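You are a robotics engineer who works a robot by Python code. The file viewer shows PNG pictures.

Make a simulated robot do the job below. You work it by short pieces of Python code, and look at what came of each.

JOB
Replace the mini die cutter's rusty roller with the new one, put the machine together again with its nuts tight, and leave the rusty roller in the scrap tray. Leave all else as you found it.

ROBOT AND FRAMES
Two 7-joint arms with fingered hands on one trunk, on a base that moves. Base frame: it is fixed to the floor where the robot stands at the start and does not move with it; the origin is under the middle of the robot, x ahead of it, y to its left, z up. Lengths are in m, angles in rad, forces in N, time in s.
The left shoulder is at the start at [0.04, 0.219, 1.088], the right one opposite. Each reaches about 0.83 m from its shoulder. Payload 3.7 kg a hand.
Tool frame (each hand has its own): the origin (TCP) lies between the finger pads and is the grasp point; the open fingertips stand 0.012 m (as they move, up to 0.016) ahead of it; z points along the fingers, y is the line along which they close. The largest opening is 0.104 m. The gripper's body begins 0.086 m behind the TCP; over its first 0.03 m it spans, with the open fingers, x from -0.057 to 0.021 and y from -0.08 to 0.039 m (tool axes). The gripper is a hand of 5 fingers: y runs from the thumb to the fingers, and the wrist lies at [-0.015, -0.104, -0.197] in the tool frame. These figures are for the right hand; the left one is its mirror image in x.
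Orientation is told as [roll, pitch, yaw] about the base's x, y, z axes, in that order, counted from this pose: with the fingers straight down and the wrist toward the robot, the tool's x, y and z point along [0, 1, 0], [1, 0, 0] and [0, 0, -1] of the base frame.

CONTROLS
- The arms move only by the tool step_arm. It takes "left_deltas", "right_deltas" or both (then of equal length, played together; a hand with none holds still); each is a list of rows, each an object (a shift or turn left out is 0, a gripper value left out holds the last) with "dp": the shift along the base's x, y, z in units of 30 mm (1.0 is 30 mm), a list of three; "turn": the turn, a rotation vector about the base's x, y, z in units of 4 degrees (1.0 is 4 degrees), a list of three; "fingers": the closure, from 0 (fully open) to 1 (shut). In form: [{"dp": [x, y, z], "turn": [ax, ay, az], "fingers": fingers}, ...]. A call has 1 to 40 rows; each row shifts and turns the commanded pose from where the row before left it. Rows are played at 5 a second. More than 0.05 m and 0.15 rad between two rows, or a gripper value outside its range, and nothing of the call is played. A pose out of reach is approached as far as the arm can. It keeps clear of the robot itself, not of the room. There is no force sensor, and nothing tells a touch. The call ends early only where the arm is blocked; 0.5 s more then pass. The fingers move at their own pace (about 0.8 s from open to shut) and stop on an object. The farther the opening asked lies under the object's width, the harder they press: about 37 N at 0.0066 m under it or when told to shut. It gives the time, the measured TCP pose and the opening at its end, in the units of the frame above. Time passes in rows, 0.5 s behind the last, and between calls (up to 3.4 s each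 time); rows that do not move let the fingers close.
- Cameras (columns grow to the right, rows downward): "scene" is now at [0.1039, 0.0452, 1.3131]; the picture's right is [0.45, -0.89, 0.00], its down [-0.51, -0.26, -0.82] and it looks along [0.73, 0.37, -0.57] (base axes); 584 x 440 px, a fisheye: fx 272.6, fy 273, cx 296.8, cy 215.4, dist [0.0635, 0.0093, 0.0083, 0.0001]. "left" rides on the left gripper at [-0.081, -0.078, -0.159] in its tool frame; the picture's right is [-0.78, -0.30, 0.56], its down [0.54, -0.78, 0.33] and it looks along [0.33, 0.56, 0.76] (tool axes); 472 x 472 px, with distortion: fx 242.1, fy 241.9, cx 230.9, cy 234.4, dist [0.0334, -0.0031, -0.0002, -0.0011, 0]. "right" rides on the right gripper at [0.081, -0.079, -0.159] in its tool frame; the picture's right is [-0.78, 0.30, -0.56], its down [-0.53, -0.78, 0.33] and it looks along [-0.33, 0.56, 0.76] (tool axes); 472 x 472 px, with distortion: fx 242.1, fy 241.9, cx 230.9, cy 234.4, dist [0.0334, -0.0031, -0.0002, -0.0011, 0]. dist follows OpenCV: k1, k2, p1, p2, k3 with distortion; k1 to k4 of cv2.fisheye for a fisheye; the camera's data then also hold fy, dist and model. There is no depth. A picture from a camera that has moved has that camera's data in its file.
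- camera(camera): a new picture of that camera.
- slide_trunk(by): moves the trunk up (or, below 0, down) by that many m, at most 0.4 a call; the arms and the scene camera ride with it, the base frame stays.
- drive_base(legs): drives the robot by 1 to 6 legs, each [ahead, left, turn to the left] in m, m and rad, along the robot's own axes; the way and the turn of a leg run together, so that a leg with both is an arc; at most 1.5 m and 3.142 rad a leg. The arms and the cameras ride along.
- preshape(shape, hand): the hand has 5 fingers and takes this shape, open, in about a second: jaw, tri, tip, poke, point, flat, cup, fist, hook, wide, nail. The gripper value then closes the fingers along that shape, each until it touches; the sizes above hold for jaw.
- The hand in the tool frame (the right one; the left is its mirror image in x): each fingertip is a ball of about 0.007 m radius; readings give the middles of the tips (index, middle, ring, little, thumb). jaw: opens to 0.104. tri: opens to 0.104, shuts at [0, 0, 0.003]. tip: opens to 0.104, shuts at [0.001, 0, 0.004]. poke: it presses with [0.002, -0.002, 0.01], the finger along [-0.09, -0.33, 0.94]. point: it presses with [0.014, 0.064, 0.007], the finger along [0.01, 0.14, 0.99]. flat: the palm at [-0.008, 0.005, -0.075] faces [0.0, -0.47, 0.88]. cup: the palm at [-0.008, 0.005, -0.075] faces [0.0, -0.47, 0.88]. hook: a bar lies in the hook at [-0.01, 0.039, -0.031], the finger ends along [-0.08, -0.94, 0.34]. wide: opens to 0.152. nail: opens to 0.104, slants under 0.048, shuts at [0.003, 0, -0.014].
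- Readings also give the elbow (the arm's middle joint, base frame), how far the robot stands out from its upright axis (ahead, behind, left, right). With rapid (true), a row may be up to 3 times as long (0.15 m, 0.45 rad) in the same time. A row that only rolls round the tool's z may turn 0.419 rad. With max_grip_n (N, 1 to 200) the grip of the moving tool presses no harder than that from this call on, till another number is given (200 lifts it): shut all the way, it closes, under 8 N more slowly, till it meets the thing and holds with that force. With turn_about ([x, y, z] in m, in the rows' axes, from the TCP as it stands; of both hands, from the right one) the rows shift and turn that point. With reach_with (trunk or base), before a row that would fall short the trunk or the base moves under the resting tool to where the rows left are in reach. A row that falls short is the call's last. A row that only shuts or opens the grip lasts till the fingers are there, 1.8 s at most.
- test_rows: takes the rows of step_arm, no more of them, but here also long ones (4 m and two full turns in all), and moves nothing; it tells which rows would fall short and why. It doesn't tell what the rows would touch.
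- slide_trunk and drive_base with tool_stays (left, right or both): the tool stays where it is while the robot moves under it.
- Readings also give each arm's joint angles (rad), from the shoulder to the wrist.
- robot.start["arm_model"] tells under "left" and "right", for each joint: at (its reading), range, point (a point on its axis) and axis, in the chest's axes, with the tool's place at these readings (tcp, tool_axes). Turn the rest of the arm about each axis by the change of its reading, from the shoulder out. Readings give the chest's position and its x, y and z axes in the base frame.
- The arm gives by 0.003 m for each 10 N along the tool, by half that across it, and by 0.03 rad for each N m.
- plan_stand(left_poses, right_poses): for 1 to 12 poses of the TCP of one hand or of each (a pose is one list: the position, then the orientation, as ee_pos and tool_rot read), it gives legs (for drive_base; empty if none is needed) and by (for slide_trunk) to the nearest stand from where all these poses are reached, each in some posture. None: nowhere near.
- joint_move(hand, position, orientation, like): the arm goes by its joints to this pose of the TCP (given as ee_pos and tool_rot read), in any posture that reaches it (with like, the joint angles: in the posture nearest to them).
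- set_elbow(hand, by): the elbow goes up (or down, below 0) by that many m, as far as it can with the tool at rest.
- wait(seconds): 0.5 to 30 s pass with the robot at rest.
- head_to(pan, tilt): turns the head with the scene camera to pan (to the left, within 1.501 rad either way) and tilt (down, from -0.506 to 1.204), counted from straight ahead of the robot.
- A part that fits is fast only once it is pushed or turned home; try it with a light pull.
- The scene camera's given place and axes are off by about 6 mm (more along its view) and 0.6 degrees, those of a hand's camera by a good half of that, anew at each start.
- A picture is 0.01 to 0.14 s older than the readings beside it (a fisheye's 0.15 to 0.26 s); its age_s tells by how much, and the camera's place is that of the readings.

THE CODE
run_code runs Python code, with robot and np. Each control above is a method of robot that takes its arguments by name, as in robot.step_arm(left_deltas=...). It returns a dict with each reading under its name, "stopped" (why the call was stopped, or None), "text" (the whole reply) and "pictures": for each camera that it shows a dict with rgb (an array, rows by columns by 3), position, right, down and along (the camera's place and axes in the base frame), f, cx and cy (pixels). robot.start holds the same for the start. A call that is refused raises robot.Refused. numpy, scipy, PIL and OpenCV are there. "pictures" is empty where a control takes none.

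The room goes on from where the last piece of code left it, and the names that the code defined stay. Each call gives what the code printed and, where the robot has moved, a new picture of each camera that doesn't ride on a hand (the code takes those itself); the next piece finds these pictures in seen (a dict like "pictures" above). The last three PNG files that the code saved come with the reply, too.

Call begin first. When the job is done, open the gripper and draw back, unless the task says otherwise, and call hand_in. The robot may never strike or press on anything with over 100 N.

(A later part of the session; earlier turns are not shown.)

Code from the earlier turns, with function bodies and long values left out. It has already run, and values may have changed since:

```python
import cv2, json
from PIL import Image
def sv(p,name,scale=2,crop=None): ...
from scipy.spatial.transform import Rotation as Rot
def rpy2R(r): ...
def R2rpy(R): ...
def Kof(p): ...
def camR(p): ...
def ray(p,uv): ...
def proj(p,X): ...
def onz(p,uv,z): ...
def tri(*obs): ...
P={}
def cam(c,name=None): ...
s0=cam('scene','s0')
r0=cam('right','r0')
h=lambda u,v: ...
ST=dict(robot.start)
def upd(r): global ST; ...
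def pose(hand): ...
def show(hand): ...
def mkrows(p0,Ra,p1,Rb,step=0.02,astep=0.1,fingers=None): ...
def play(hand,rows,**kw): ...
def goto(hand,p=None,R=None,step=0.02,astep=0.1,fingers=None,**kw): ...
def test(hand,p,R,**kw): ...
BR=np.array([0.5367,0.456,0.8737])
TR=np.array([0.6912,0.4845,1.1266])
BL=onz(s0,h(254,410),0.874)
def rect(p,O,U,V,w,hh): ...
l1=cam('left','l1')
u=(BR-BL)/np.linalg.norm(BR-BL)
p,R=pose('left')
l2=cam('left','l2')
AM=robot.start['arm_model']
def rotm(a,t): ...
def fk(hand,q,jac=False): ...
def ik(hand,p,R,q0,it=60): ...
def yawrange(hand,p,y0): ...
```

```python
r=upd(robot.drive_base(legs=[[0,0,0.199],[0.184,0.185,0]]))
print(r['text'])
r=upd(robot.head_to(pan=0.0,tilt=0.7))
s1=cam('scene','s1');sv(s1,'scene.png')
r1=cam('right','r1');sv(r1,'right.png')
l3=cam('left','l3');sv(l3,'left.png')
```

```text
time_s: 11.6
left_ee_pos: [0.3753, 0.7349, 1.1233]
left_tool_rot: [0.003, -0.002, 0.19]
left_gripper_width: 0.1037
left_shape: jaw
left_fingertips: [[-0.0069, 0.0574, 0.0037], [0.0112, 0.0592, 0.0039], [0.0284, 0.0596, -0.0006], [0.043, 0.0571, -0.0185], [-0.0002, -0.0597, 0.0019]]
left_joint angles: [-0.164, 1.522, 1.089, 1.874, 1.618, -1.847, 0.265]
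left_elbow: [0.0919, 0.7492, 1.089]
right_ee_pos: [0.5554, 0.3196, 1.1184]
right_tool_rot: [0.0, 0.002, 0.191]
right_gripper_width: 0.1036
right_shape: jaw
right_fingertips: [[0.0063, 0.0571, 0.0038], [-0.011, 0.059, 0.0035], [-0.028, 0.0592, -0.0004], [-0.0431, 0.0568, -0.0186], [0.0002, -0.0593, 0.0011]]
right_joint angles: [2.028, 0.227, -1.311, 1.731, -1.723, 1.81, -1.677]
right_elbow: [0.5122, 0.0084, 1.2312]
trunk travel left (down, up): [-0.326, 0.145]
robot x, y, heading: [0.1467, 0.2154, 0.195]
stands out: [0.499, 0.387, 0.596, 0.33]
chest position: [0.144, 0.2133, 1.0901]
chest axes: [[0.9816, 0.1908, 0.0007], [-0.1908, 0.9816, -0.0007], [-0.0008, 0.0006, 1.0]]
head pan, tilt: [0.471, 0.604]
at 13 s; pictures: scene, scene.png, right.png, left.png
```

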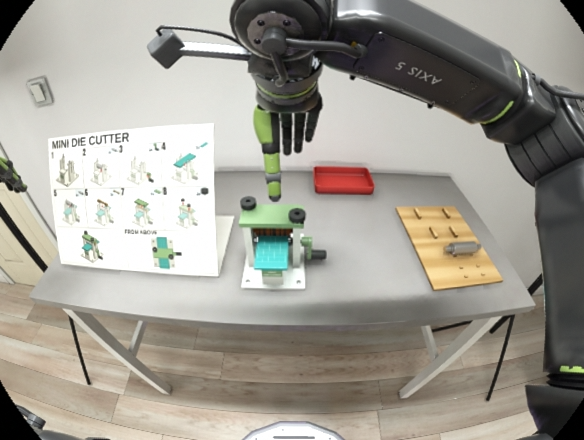

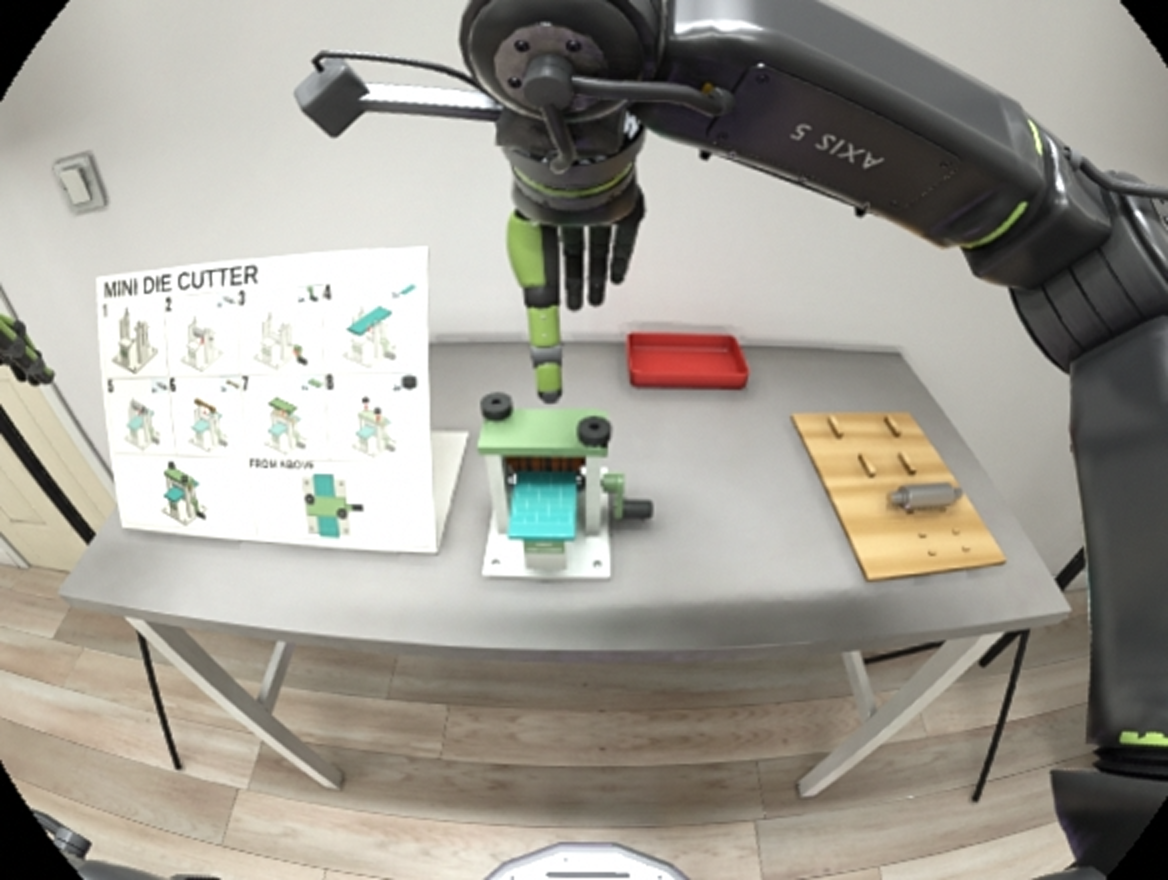

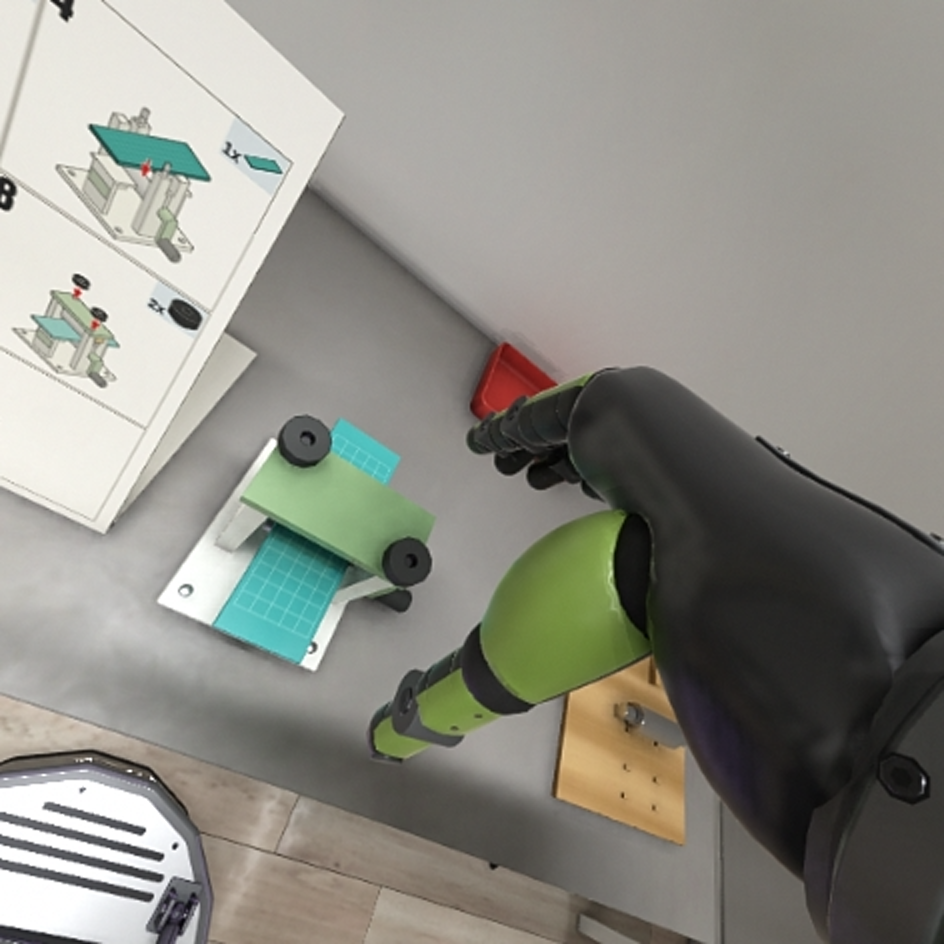

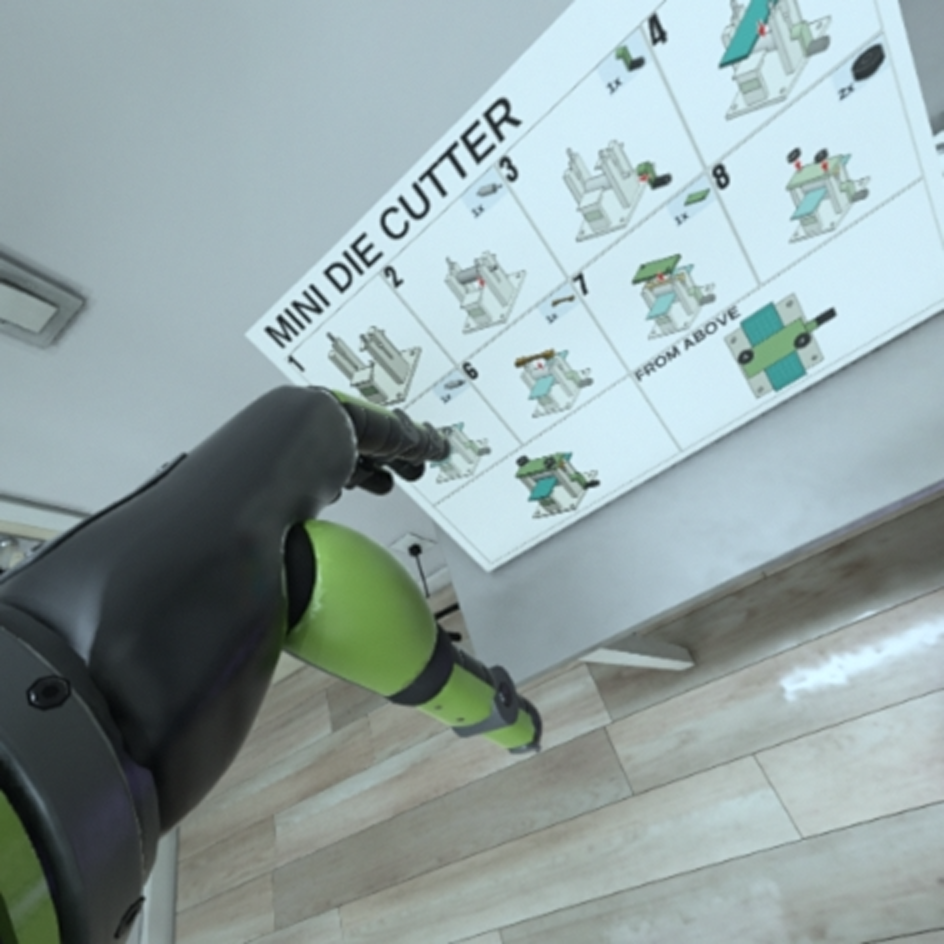

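```python
TH=0.195
RT=Rot.from_euler('z',TH).as_matrix()
def W(f,l,z): return RT@np.array([f,l,z],float)
def T(p): return np.array(p)@RT
def RW(yaw=0,pitch=0,roll=0): return RT@rpy2R([roll,pitch,yaw])
def shot(c,name,hand=None):
    p=cam(c,name); p['state']=dict(ST); p['state'].pop('pictures',None); p['cam']=c; return p
def montage(ps,name,scale=1.5,cols=3):
    ims=[cv2.resize(p['rgb'] if isinstance(p,dict) else p,None,fx=scale,fy=scale,interpolation=cv2.INTER_CUBIC) for p in ps]
    hh=max(i.shape[0] for i in ims);ww=max(i.shape[1] for i in ims)
    rows=(len(ims)+cols-1)//cols;M=np.zeros((hh*rows,ww*cols,3),np.uint8)
    for k,i in enumerate(ims): M[(k//cols)*hh:(k//cols)*hh+i.shape[0],(k%cols)*ww:(k%cols)*ww+i.shape[1]]=i
    Image.fromarray(M).save(name)
shot('right','c0')
views=[(0.60,0.17,1.08,0,0,0),(0.62,0.14,1.08,0.7,0,0),(0.66,0.12,1.08,0.95,0,0),(0.60,0.20,1.08,-0.6,0,0),(0.55,0.16,1.04,0,-0.3,0)]
for i,v in enumerate(views):
    goto('right',W(*v[:3]),RW(*v[3:]),step=0.02,astep=0.12)
    shot('right','c%d'%(i+1)); print(ST['right_joint angles'],ST['chest position'],ST['robot x, y, heading'])
montage([P['c%d'%i] for i in range(6)],'a.png',1.25)
```

```text
right at [0.5563 0.2809 1.0805] err mm [ 0.6 -2.1  0.5] rot err [-0.003  0.004 -0.004] w 0.1036
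[2.014, 0.379, -1.382, 1.925, -1.709, 1.74, -1.625] [0.1449, 0.2173, 1.0876] [0.1468, 0.2156, 0.195]
right at [0.5804 0.2579 1.0803] err mm [-0.7  0.4  0.3] rot err [ 0.01  -0.002  0.009] w 0.1036
[1.827, 0.613, -1.234, 1.899, -1.587, 1.415, -2.499] [0.1458, 0.2153, 1.0884] [0.1468, 0.2156, 0.195]
right at [0.6246 0.2457 1.0782] err mm [ 0.4  0.1 -1.8] rot err [-0.003  0.003 -0.007] w 0.1036
[1.752, 0.616, -1.194, 1.693, -1.47, 1.391, -2.948] [0.1458, 0.2155, 1.0884] [0.1468, 0.2156, 0.195]
right at [0.5502 0.313  1.0826] err mm [0.3 0.5 2.6] rot err [-0.003  0.002  0.003] w 0.1036
[2.302, 0.087, -1.717, 1.663, -1.415, 1.77, -1.094] [0.1464, 0.2182, 1.0908] [0.1468, 0.2156, 0.195]
right at [0.5115 0.2611 1.0418] err mm [ 2.9 -2.4  1.8] rot err [ 0.002 -0.002 -0.001] w 0.1037
[2.34, 0.356, -1.733, 2.363, -1.85, 1.532, -1.114] [0.1464, 0.2149, 1.0887] [0.1468, 0.2156, 0.195]
at 23 s; pictures: scene, a.png
```

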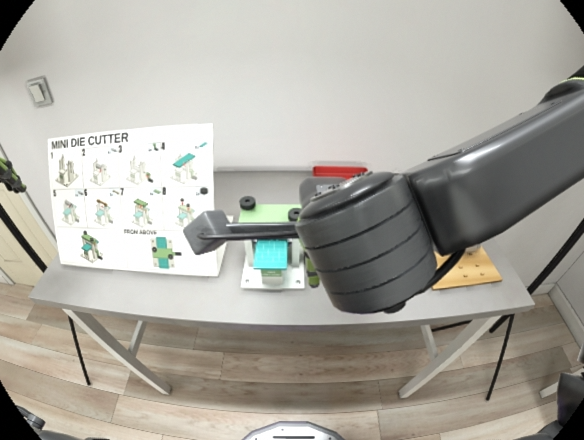

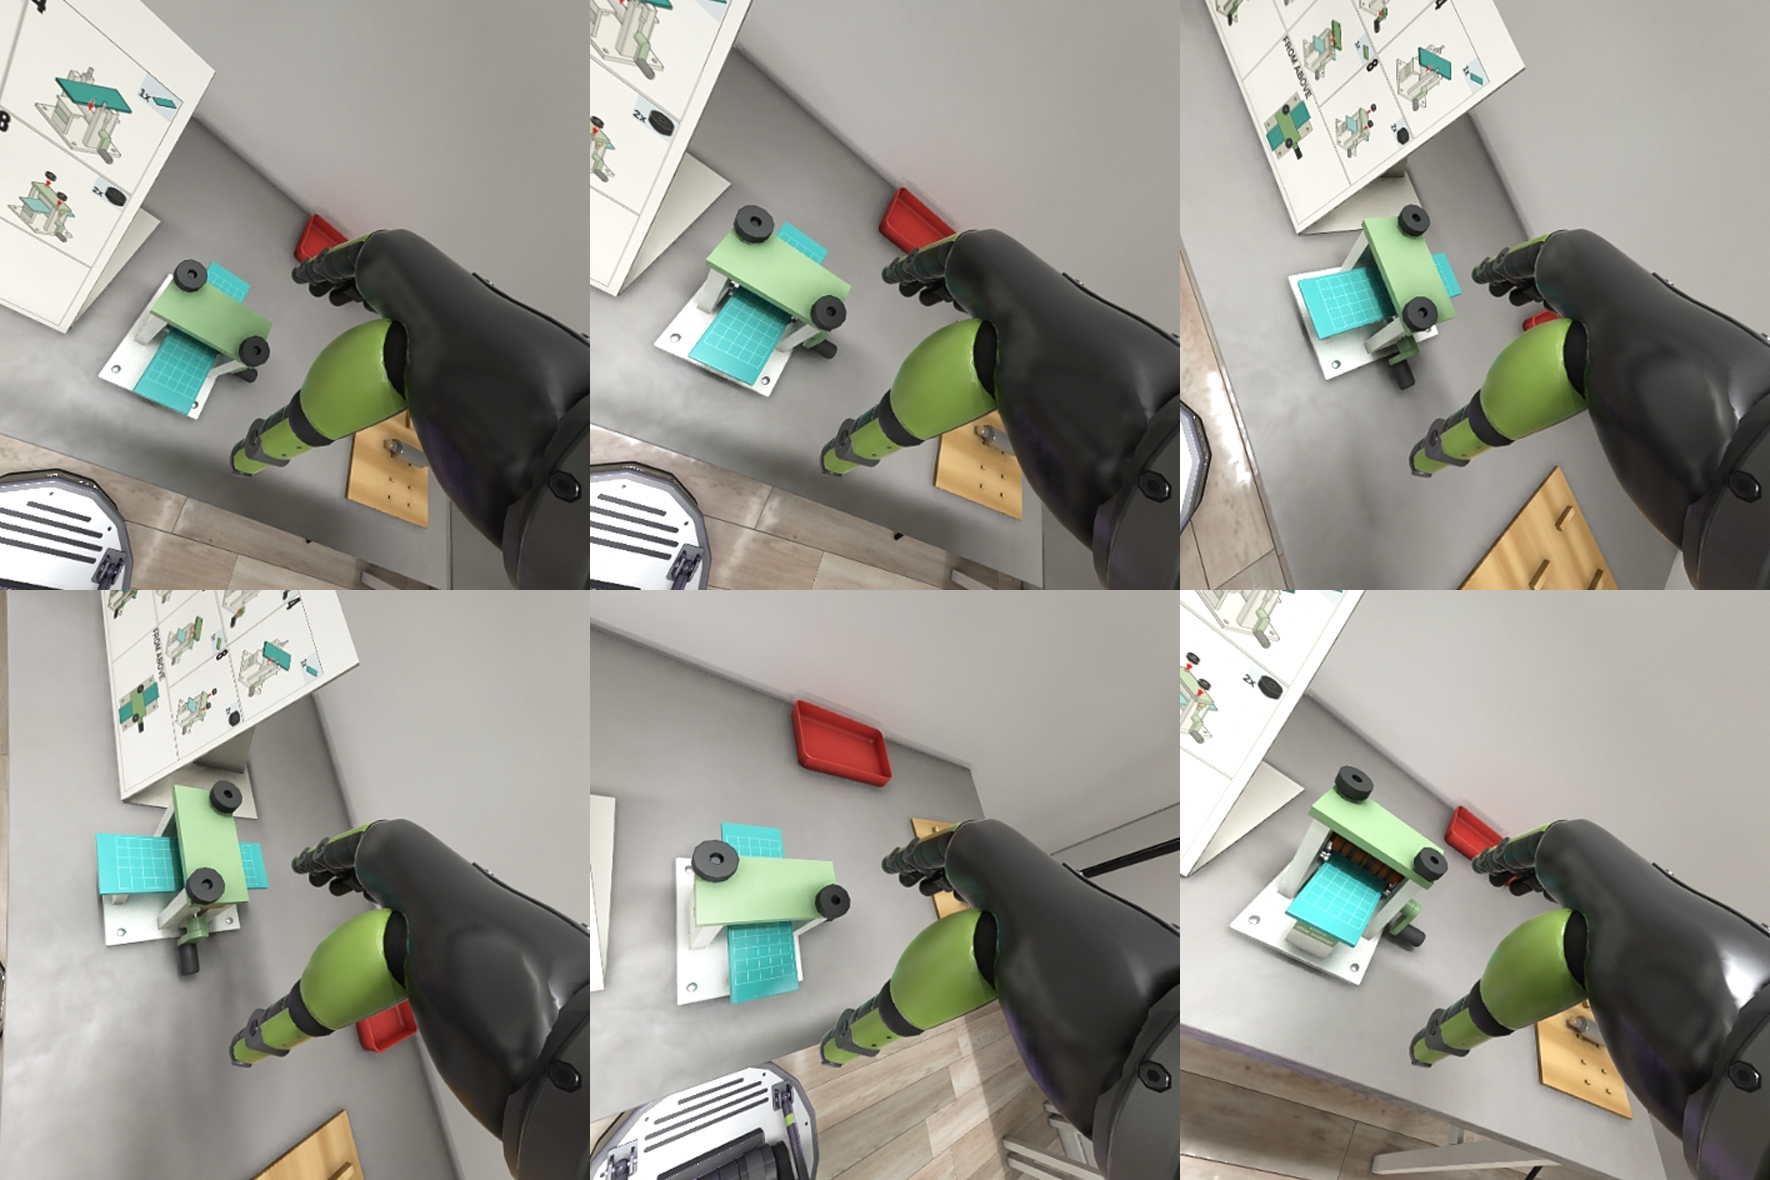

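```python
from PIL import ImageDraw
def zoom(p,box,s=4,grid=20,pts=None,lines=None,gamma=1.0):
    x0,y0,x1,y1=[int(v) for v in box]
    M=np.array([[s,0,-(x0-0.5)*s-0.5],[0,s,-(y0-0.5)*s-0.5]],float)
    im=cv2.warpAffine(p['rgb'],M,((x1-x0)*s,(y1-y0)*s),flags=cv2.INTER_CUBIC)
    if gamma!=1: im=(255*(im/255.)**gamma).astype(np.uint8)
    f=lambda uv:np.array([(uv[0]-x0+0.5)*s-0.5,(uv[1]-y0+0.5)*s-0.5])
    im=np.ascontiguousarray(im)
    if grid:
        for x in range(-(-x0//grid)*grid,x1,grid):
            X=int(round(f((x,0))[0]));cv2.line(im,(X,0),(X,8),(255,255,0),1);cv2.putText(im,str(x),(X+2,18),0,0.4,(255,255,0),1)
        for y in range(-(-y0//grid)*grid,y1,grid):
            Y=int(round(f((0,y))[1]));cv2.line(im,(0,Y),(8,Y),(255,255,0),1);cv2.putText(im,str(y),(10,Y+4),0,0.4,(255,255,0),1)
    if pts is not None:
        for uv in np.array(pts).reshape(-1,2):
            c=np.round(f(uv)).astype(int);cv2.drawMarker(im,(int(c[0]),int(c[1])),(255,0,255),cv2.MARKER_CROSS,9,1)
    if lines is not None:
        for L in lines:
            col=(255,0,255)
            if isinstance(L,tuple): L,col=L
            q=np.array([f(uv) for uv in L]);cv2.polylines(im,[np.round(q*16).astype(np.int32)],False,col,1,cv2.LINE_AA,4)
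    return im
def save(im,name): Image.fromarray(im).save(name)
BX={'c0':(60,180,240,360),'c1':(40,150,220,330),'c2':(70,150,250,330),'c3':(60,140,240,320),'c4':(50,170,230,350),'c5':(35,135,215,315)}
for j,nm in enumerate(['a.png','b.png','c.png']):
    montage([zoom(P[k],BX[k],5) for k in list(BX)[2*j:2*j+2]],nm,1,2)
```

```text
at 23 s; pictures: a.png, b.png, c.png
```

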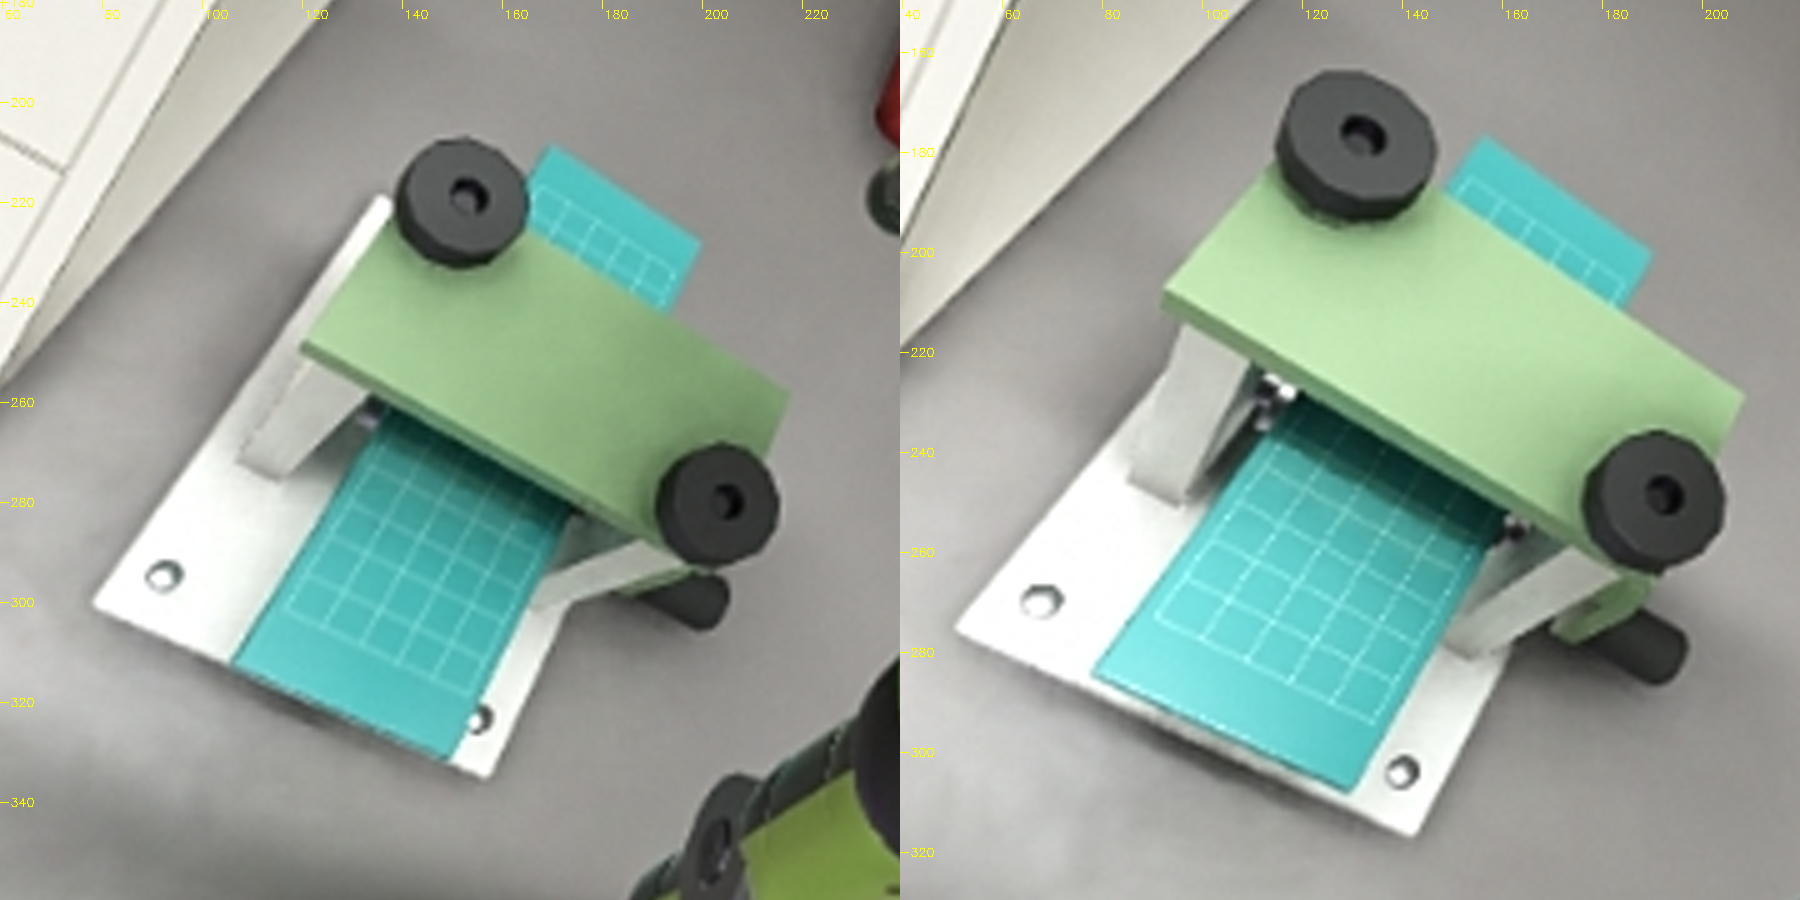

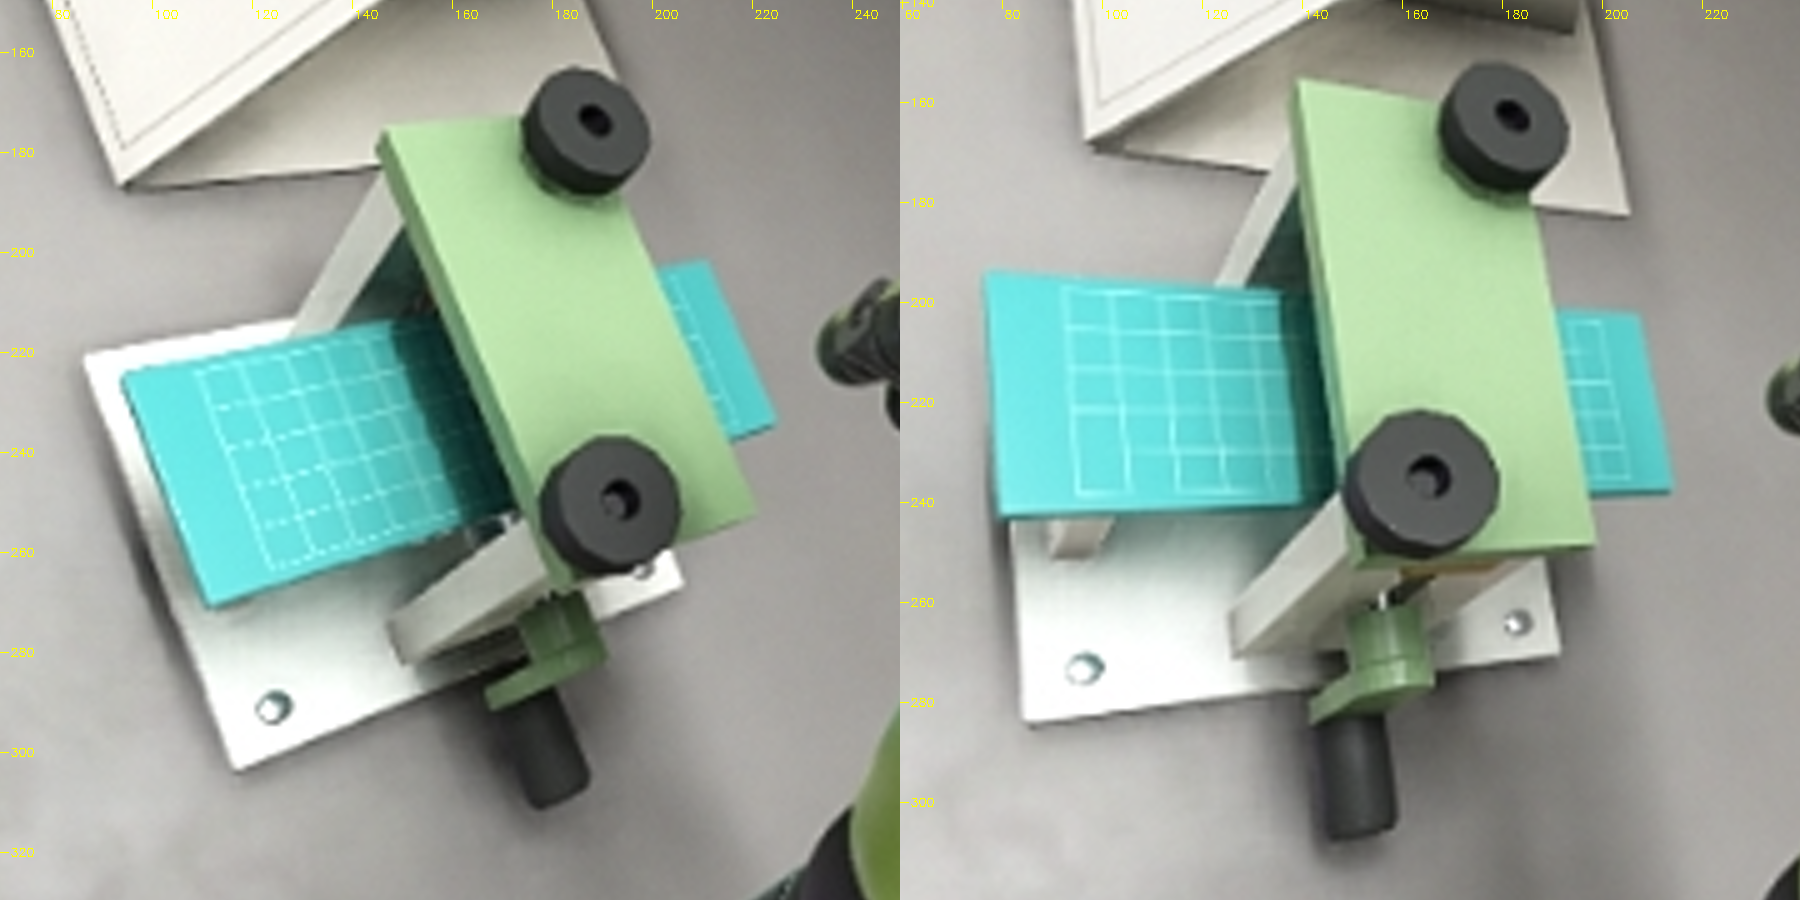

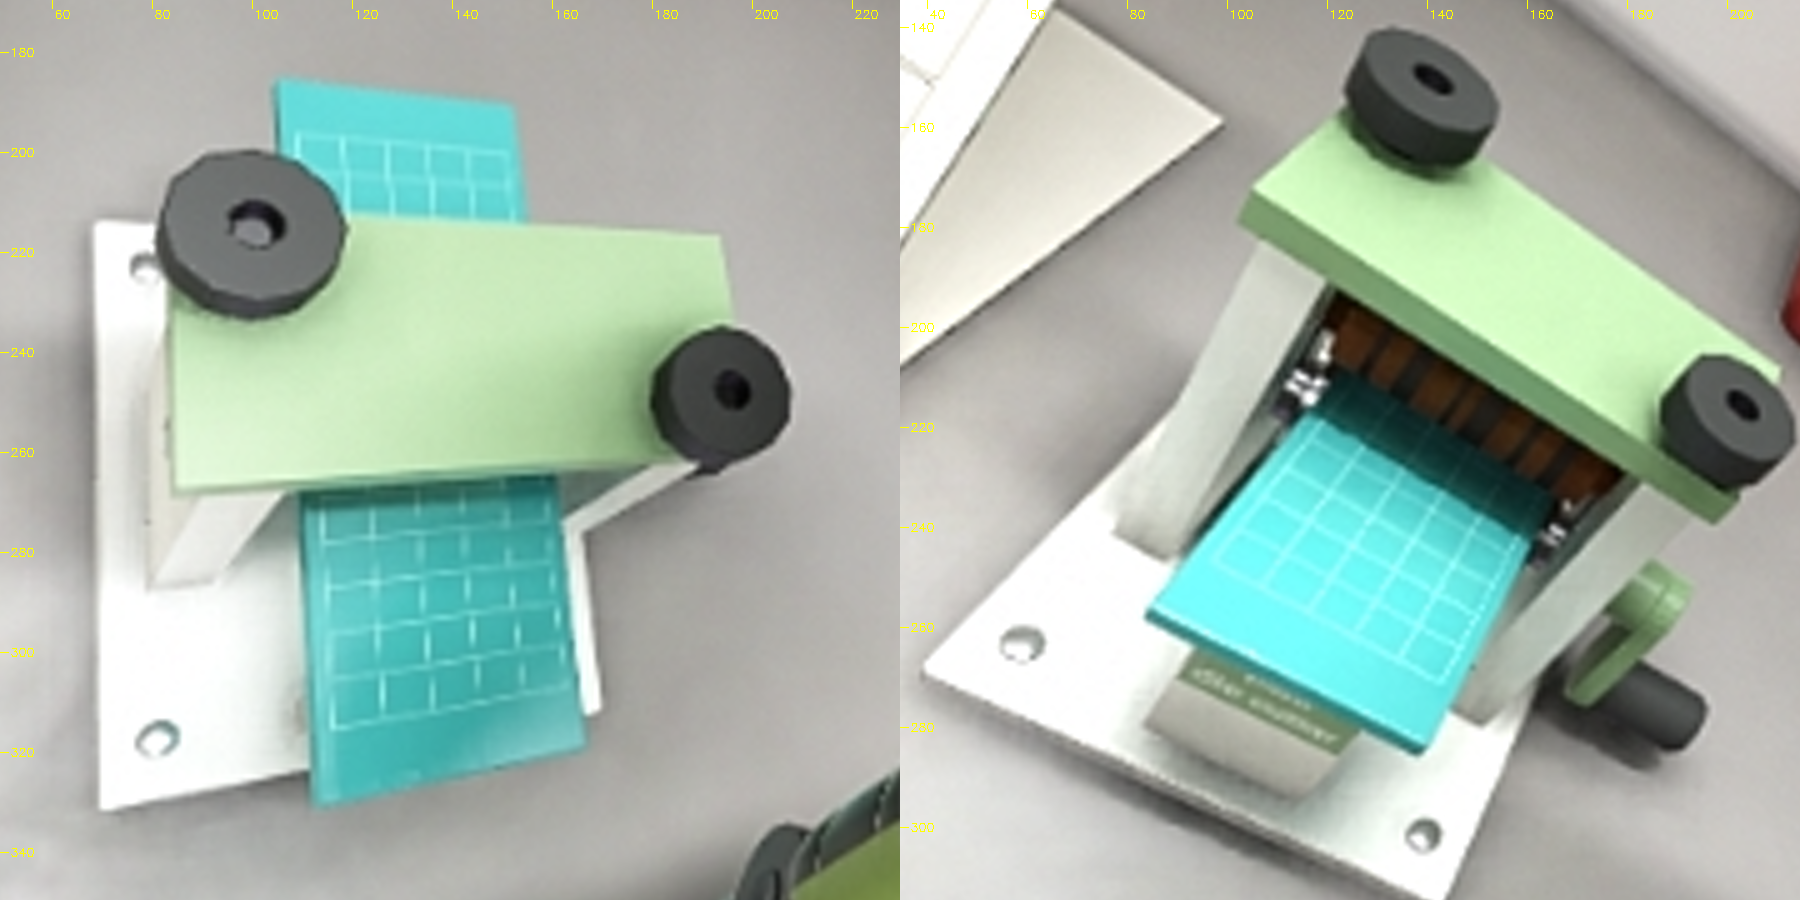

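```python
from scipy.optimize import least_squares
def unz(box,s,uv,off=(0,0)): return np.array([(uv[0]-off[0]+0.5)/s-0.5+box[0],(uv[1]-off[1]+0.5)/s-0.5+box[1]])
raw={'c0':dict(nL=(468,196),nR=(728,502),pFL=(301,343),pBR=(790,394),tFL=(233,661),tFR=(447,760),tBL=(552,144),tBR=(701,243),bFL=(94,603),bFR=(488,779),sFL=(164,577),gFL=(285,609),gFR=(474,692)),
'c1':dict(nL=(1363,135),nR=(1665,495),pFL=(1164,289),pBR=(1745,395),tFL=(1092,673),tFR=(1351,793),tBL=(1486,135),tBR=(1652,250),bFL=(955,628),bFR=(1414,837),sFL=(1042,601),sFR=(1402,772),gFL=(1157,620),gFR=(1376,723)),
'c2':dict(nL=(596,120),nR=(620,499),pFL=(386,129),pBR=(756,514),tFL=(124,372),tFR=(213,606),tBL=(707,260),tBR=(776,424),bFL=(83,355),bFR=(237,771),sFR=(273,706),gFL=(197,370),gFR=(274,571),bBR=(685,583)),
'c3':dict(nL=(1513,116),nR=(1429,476),pFL=(1300,79),pBR=(1595,545),tFL=(984,270),tFR=(1001,516),tBL=(1640,313),tBR=(1672,491),bFR=(1024,722),sFR=(1084,668),bBR=(1561,653),gFL=(1064,287),gFR=(1078,495)),
'c4':dict(nL=(257,223),nR=(733,389),pFL=(176,490),pBR=(720,235),tFL=(313,806),tFR=(588,745),tBL=(277,79),tBR=(513,104),bFL=(101,810),sFL=(157,738),gFL=(334,729)),
'c5':dict(nL=(1433,78),nR=(1743,404),pFL=(1254,187),pBR=(1781,368),tFL=(1148,607),tFR=(1422,749),bFL=(923,664),sFL=(1022,644),sFR=(1423,835),gFL=(1213,565),gFR=(1440,680))}
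OBS={k:{n:unz(BX[k],5,uv,(900 if uv[0]>=900 else 0,0)) for n,uv in d.items()} for k,d in raw.items()}
def toolpose(p):
    s=p['state'];c=p['cam'];return np.array(s[c+'_ee_pos']),rpy2R(s[c+'_tool_rot'])
for k in OBS:
    tp,tR=toolpose(P[k]);print(k,tR.T@(P[k]['position']-tp),Rot.from_matrix(tR.T@camR(P[k])).as_rotvec())
HE0={}
HE0['right']=(np.mean([toolpose(P[k])[1].T@(P[k]['position']-toolpose(P[k])[0]) for k in OBS],0),Rot.from_matrix([toolpose(P[k])[1].T@camR(P[k]) for k in OBS]).mean().as_matrix())
def setcam(p,tp,tR,he):
    q=dict(p);Rc=tR@he[1];q['position']=tp+tR@he[0];q['right'],q['down'],q['along']=Rc.T;q['tp']=tp;q['tR']=tR;return q
rv=lambda v:Rot.from_rotvec(v).as_matrix()
def BA(OBS,hand='right',sp=0.0013,sr=0.004,px=0.35):
    names=sorted({n for d in OBS.values() for n in d});keys=list(OBS)
    X0=np.array([tri(*[(P[k],OBS[k][n]) for k in keys if n in OBS[k]])[0] for n in names])
    def unpack(x):
        he=(HE0[hand][0]+x[:3],rv(x[3:6])@HE0[hand][1]);cs={}
        for i,k in enumerate(keys):
            tp,tR=toolpose(P[k]);d=x[6+6*i:12+6*i];cs[k]=setcam(P[k],tp+d[:3],rv(d[3:])@tR,he)
        return he,cs,dict(zip(names,x[6+6*len(keys):].reshape(-1,3)))
    def res(x):
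        he,cs,X=unpack(x);r=[x[:3]/0.003,x[3:6]/0.006]
        for i,k in enumerate(keys):
            d=x[6+6*i:12+6*i];r+=[d[:3]/sp,d[3:]/sr]
            r.append(((proj(cs[k],np.array([X[n] for n in OBS[k]]))-np.array(list(OBS[k].values())))/px).ravel())
        return np.concatenate(r)
    s=least_squares(res,np.r_[np.zeros(6+6*len(keys)),X0.ravel()],x_scale=1e-3)
    cov=np.linalg.inv(s.jac.T@s.jac)
    print('cost',2*s.cost,len(s.fun)-len(s.x),'he',s.x[:6],'sd',np.sqrt(np.diag(cov))[:6])
    print(s.x[6:6+6*len(keys)].reshape(-1,6))
    return unpack(s.x)
he,cs,X=BA(OBS)
for n in X: print(n,T(X[n]))
```

```text
c0 [ 0.0795 -0.0773 -0.1588] [-0.6744  0.6747  2.5063]
c1 [ 0.079  -0.0793 -0.1596] [-0.6719  0.6762  2.5049]
c2 [ 0.0817 -0.078  -0.1585] [-0.6697  0.6724  2.5091]
c3 [ 0.0817 -0.0787 -0.1586] [-0.6758  0.672   2.5065]
c4 [ 0.0812 -0.0788 -0.1571] [-0.676   0.6752  2.5094]
c5 [ 0.0818 -0.079  -0.1579] [-0.6741  0.673   2.5072]
cost 89.28138130714449 107 he [-0.0023  0.003  -0.0012  0.0057 -0.0008 -0.0015] sd [0.0015 0.0019 0.0028 0.0039 0.0033 0.0054]
[[ 0.0011 -0.0004  0.0009  0.0026 -0.0001 -0.0006]
 [ 0.0008 -0.0001  0.0002 -0.0007  0.0005 -0.0015]
 [-0.0006  0.0001  0.0013  0.0001  0.0001  0.0011]
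 [ 0.0003  0.0003  0.0002 -0.0023 -0.002   0.0046]
 [-0.0008 -0.0005 -0.002   0.0013 -0.0005 -0.0039]
 [-0.0008  0.0007 -0.0005 -0.0009  0.0021  0.0007]]
bBR [0.7415 0.1648 0.868 ]
bFL [0.5873 0.2892 0.8695]
bFR [0.5875 0.164  0.8662]
gFL [0.5931 0.252  0.9429]
gFR [0.5934 0.2011 0.9429]
nL [0.6809 0.2723 1.0104]
nR [0.6465 0.1814 1.0105]
pBR [0.6909 0.1691 0.9937]
pFL [0.6366 0.2842 0.9938]
sFL [0.6013 0.2777 0.8691]
sFR [0.6012 0.1763 0.8693]
tBL [0.7488 0.2555 0.944 ]
tBR [0.7497 0.1979 0.9422]
tFL [0.5785 0.2561 0.9415]
tFR [0.5785 0.1977 0.9405]
at 23 s; pictures: none, as the robot has not moved
```

```python
CMD={}
LOG={'left':[],'right':[]}
def sync(hand):
    CMD[hand]=pose(hand);LOG[hand]=[]
sync('left');sync('right')
def mv(hand,p=None,R=None,step=0.02,astep=0.1,fingers=None,quiet=False,hold=0,**kw):
    p0,Ra=CMD[hand]
    p=p0 if p is None else np.array(p,float); R=Ra if R is None else R
    rows=mkrows(p0,Ra,p,R,step,astep,fingers)+[{'dp':[0,0,0]}]*hold
    r=play(hand,rows,**kw)
    p1,R1=pose(hand);e=p1-p;er=Rot.from_matrix(R1@R.T).as_rotvec()
    CMD[hand]=(p,R);LOG[hand].append(np.r_[e,er])
    if not quiet or r.get('stopped'): print(hand,'T',T(p1),'err mm',np.round(T(e)*1e3,1),'rot err',np.round(T(er),3),'w',ST[hand+'_gripper_width'])
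    if r.get('stopped'): raise RuntimeError('stopped: '+str(r['stopped']))
    return r
def shot(c,name):
    p=cam(c,name); p['state']={k:v for k,v in ST.items() if k!='pictures'}; p['cam']=c
    if c in CMD: p['cmd']=CMD[c]
    return p
mv('right',W(0.58,0.10,1.08),RW(0,0))
views=[(0.62,-0.2,1.03,0,0,0),(0.66,-0.26,0.97,0,0,0),(0.72,-0.25,0.97,0.8,0,0),(0.66,-0.22,0.97,-0.8,0,0)]
for i,v in enumerate(views):
    mv('right',W(*v[:3]),RW(*v[3:]),step=0.025,astep=0.12)
    shot('right','b%d'%(i)); print(ST['right_joint angles'],ST['chest position'],ST['robot x, y, heading'])
montage([P['b%d'%i] for i in range(4)],'a.png',2,2)
```

```text
right T [0.5784 0.1002 1.0789] err mm [-1.6  0.2 -1.1] rot err [ 0.001 -0.001  0.005] w 0.1037
right T [ 0.616  -0.1965  1.0286] err mm [-4.   3.5 -1.4] rot err [0.001 0.001 0.005] w 0.1037
[2.183, 1.442, -1.759, 1.998, -1.663, 1.365, -2.58] [0.1447, 0.2135, 1.0888] [0.1468, 0.2156, 0.195]
right T [ 0.6589 -0.2573  0.9672] err mm [-1.1  2.7 -2.8] rot err [0.004 0.    0.007] w 0.1037
[2.03, 1.454, -1.827, 1.792, -1.689, 1.143, -2.78] [0.1451, 0.2131, 1.0889] [0.1468, 0.2156, 0.195]
right T [ 0.6706 -0.2541  0.9677] err mm [-49.4  -4.1  -2.3] rot err [ 0.003 -0.002 -0.633] w 0.1037
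[2.0, 1.412, -1.815, 1.7, -1.559, 1.098, -3.012] [0.1448, 0.2133, 1.0888] [0.1468, 0.2156, 0.195]
right T [ 0.6101 -0.2226  0.9693] err mm [-49.9  -2.6  -0.7] rot err [-0.004  0.003 -0.633] w 0.1037
[1.972, 1.136, -1.806, 1.953, -1.916, 2.004, -1.049] [0.1451, 0.2139, 1.089] [0.1468, 0.2156, 0.195]
at 33 s; pictures: scene, a.png
```

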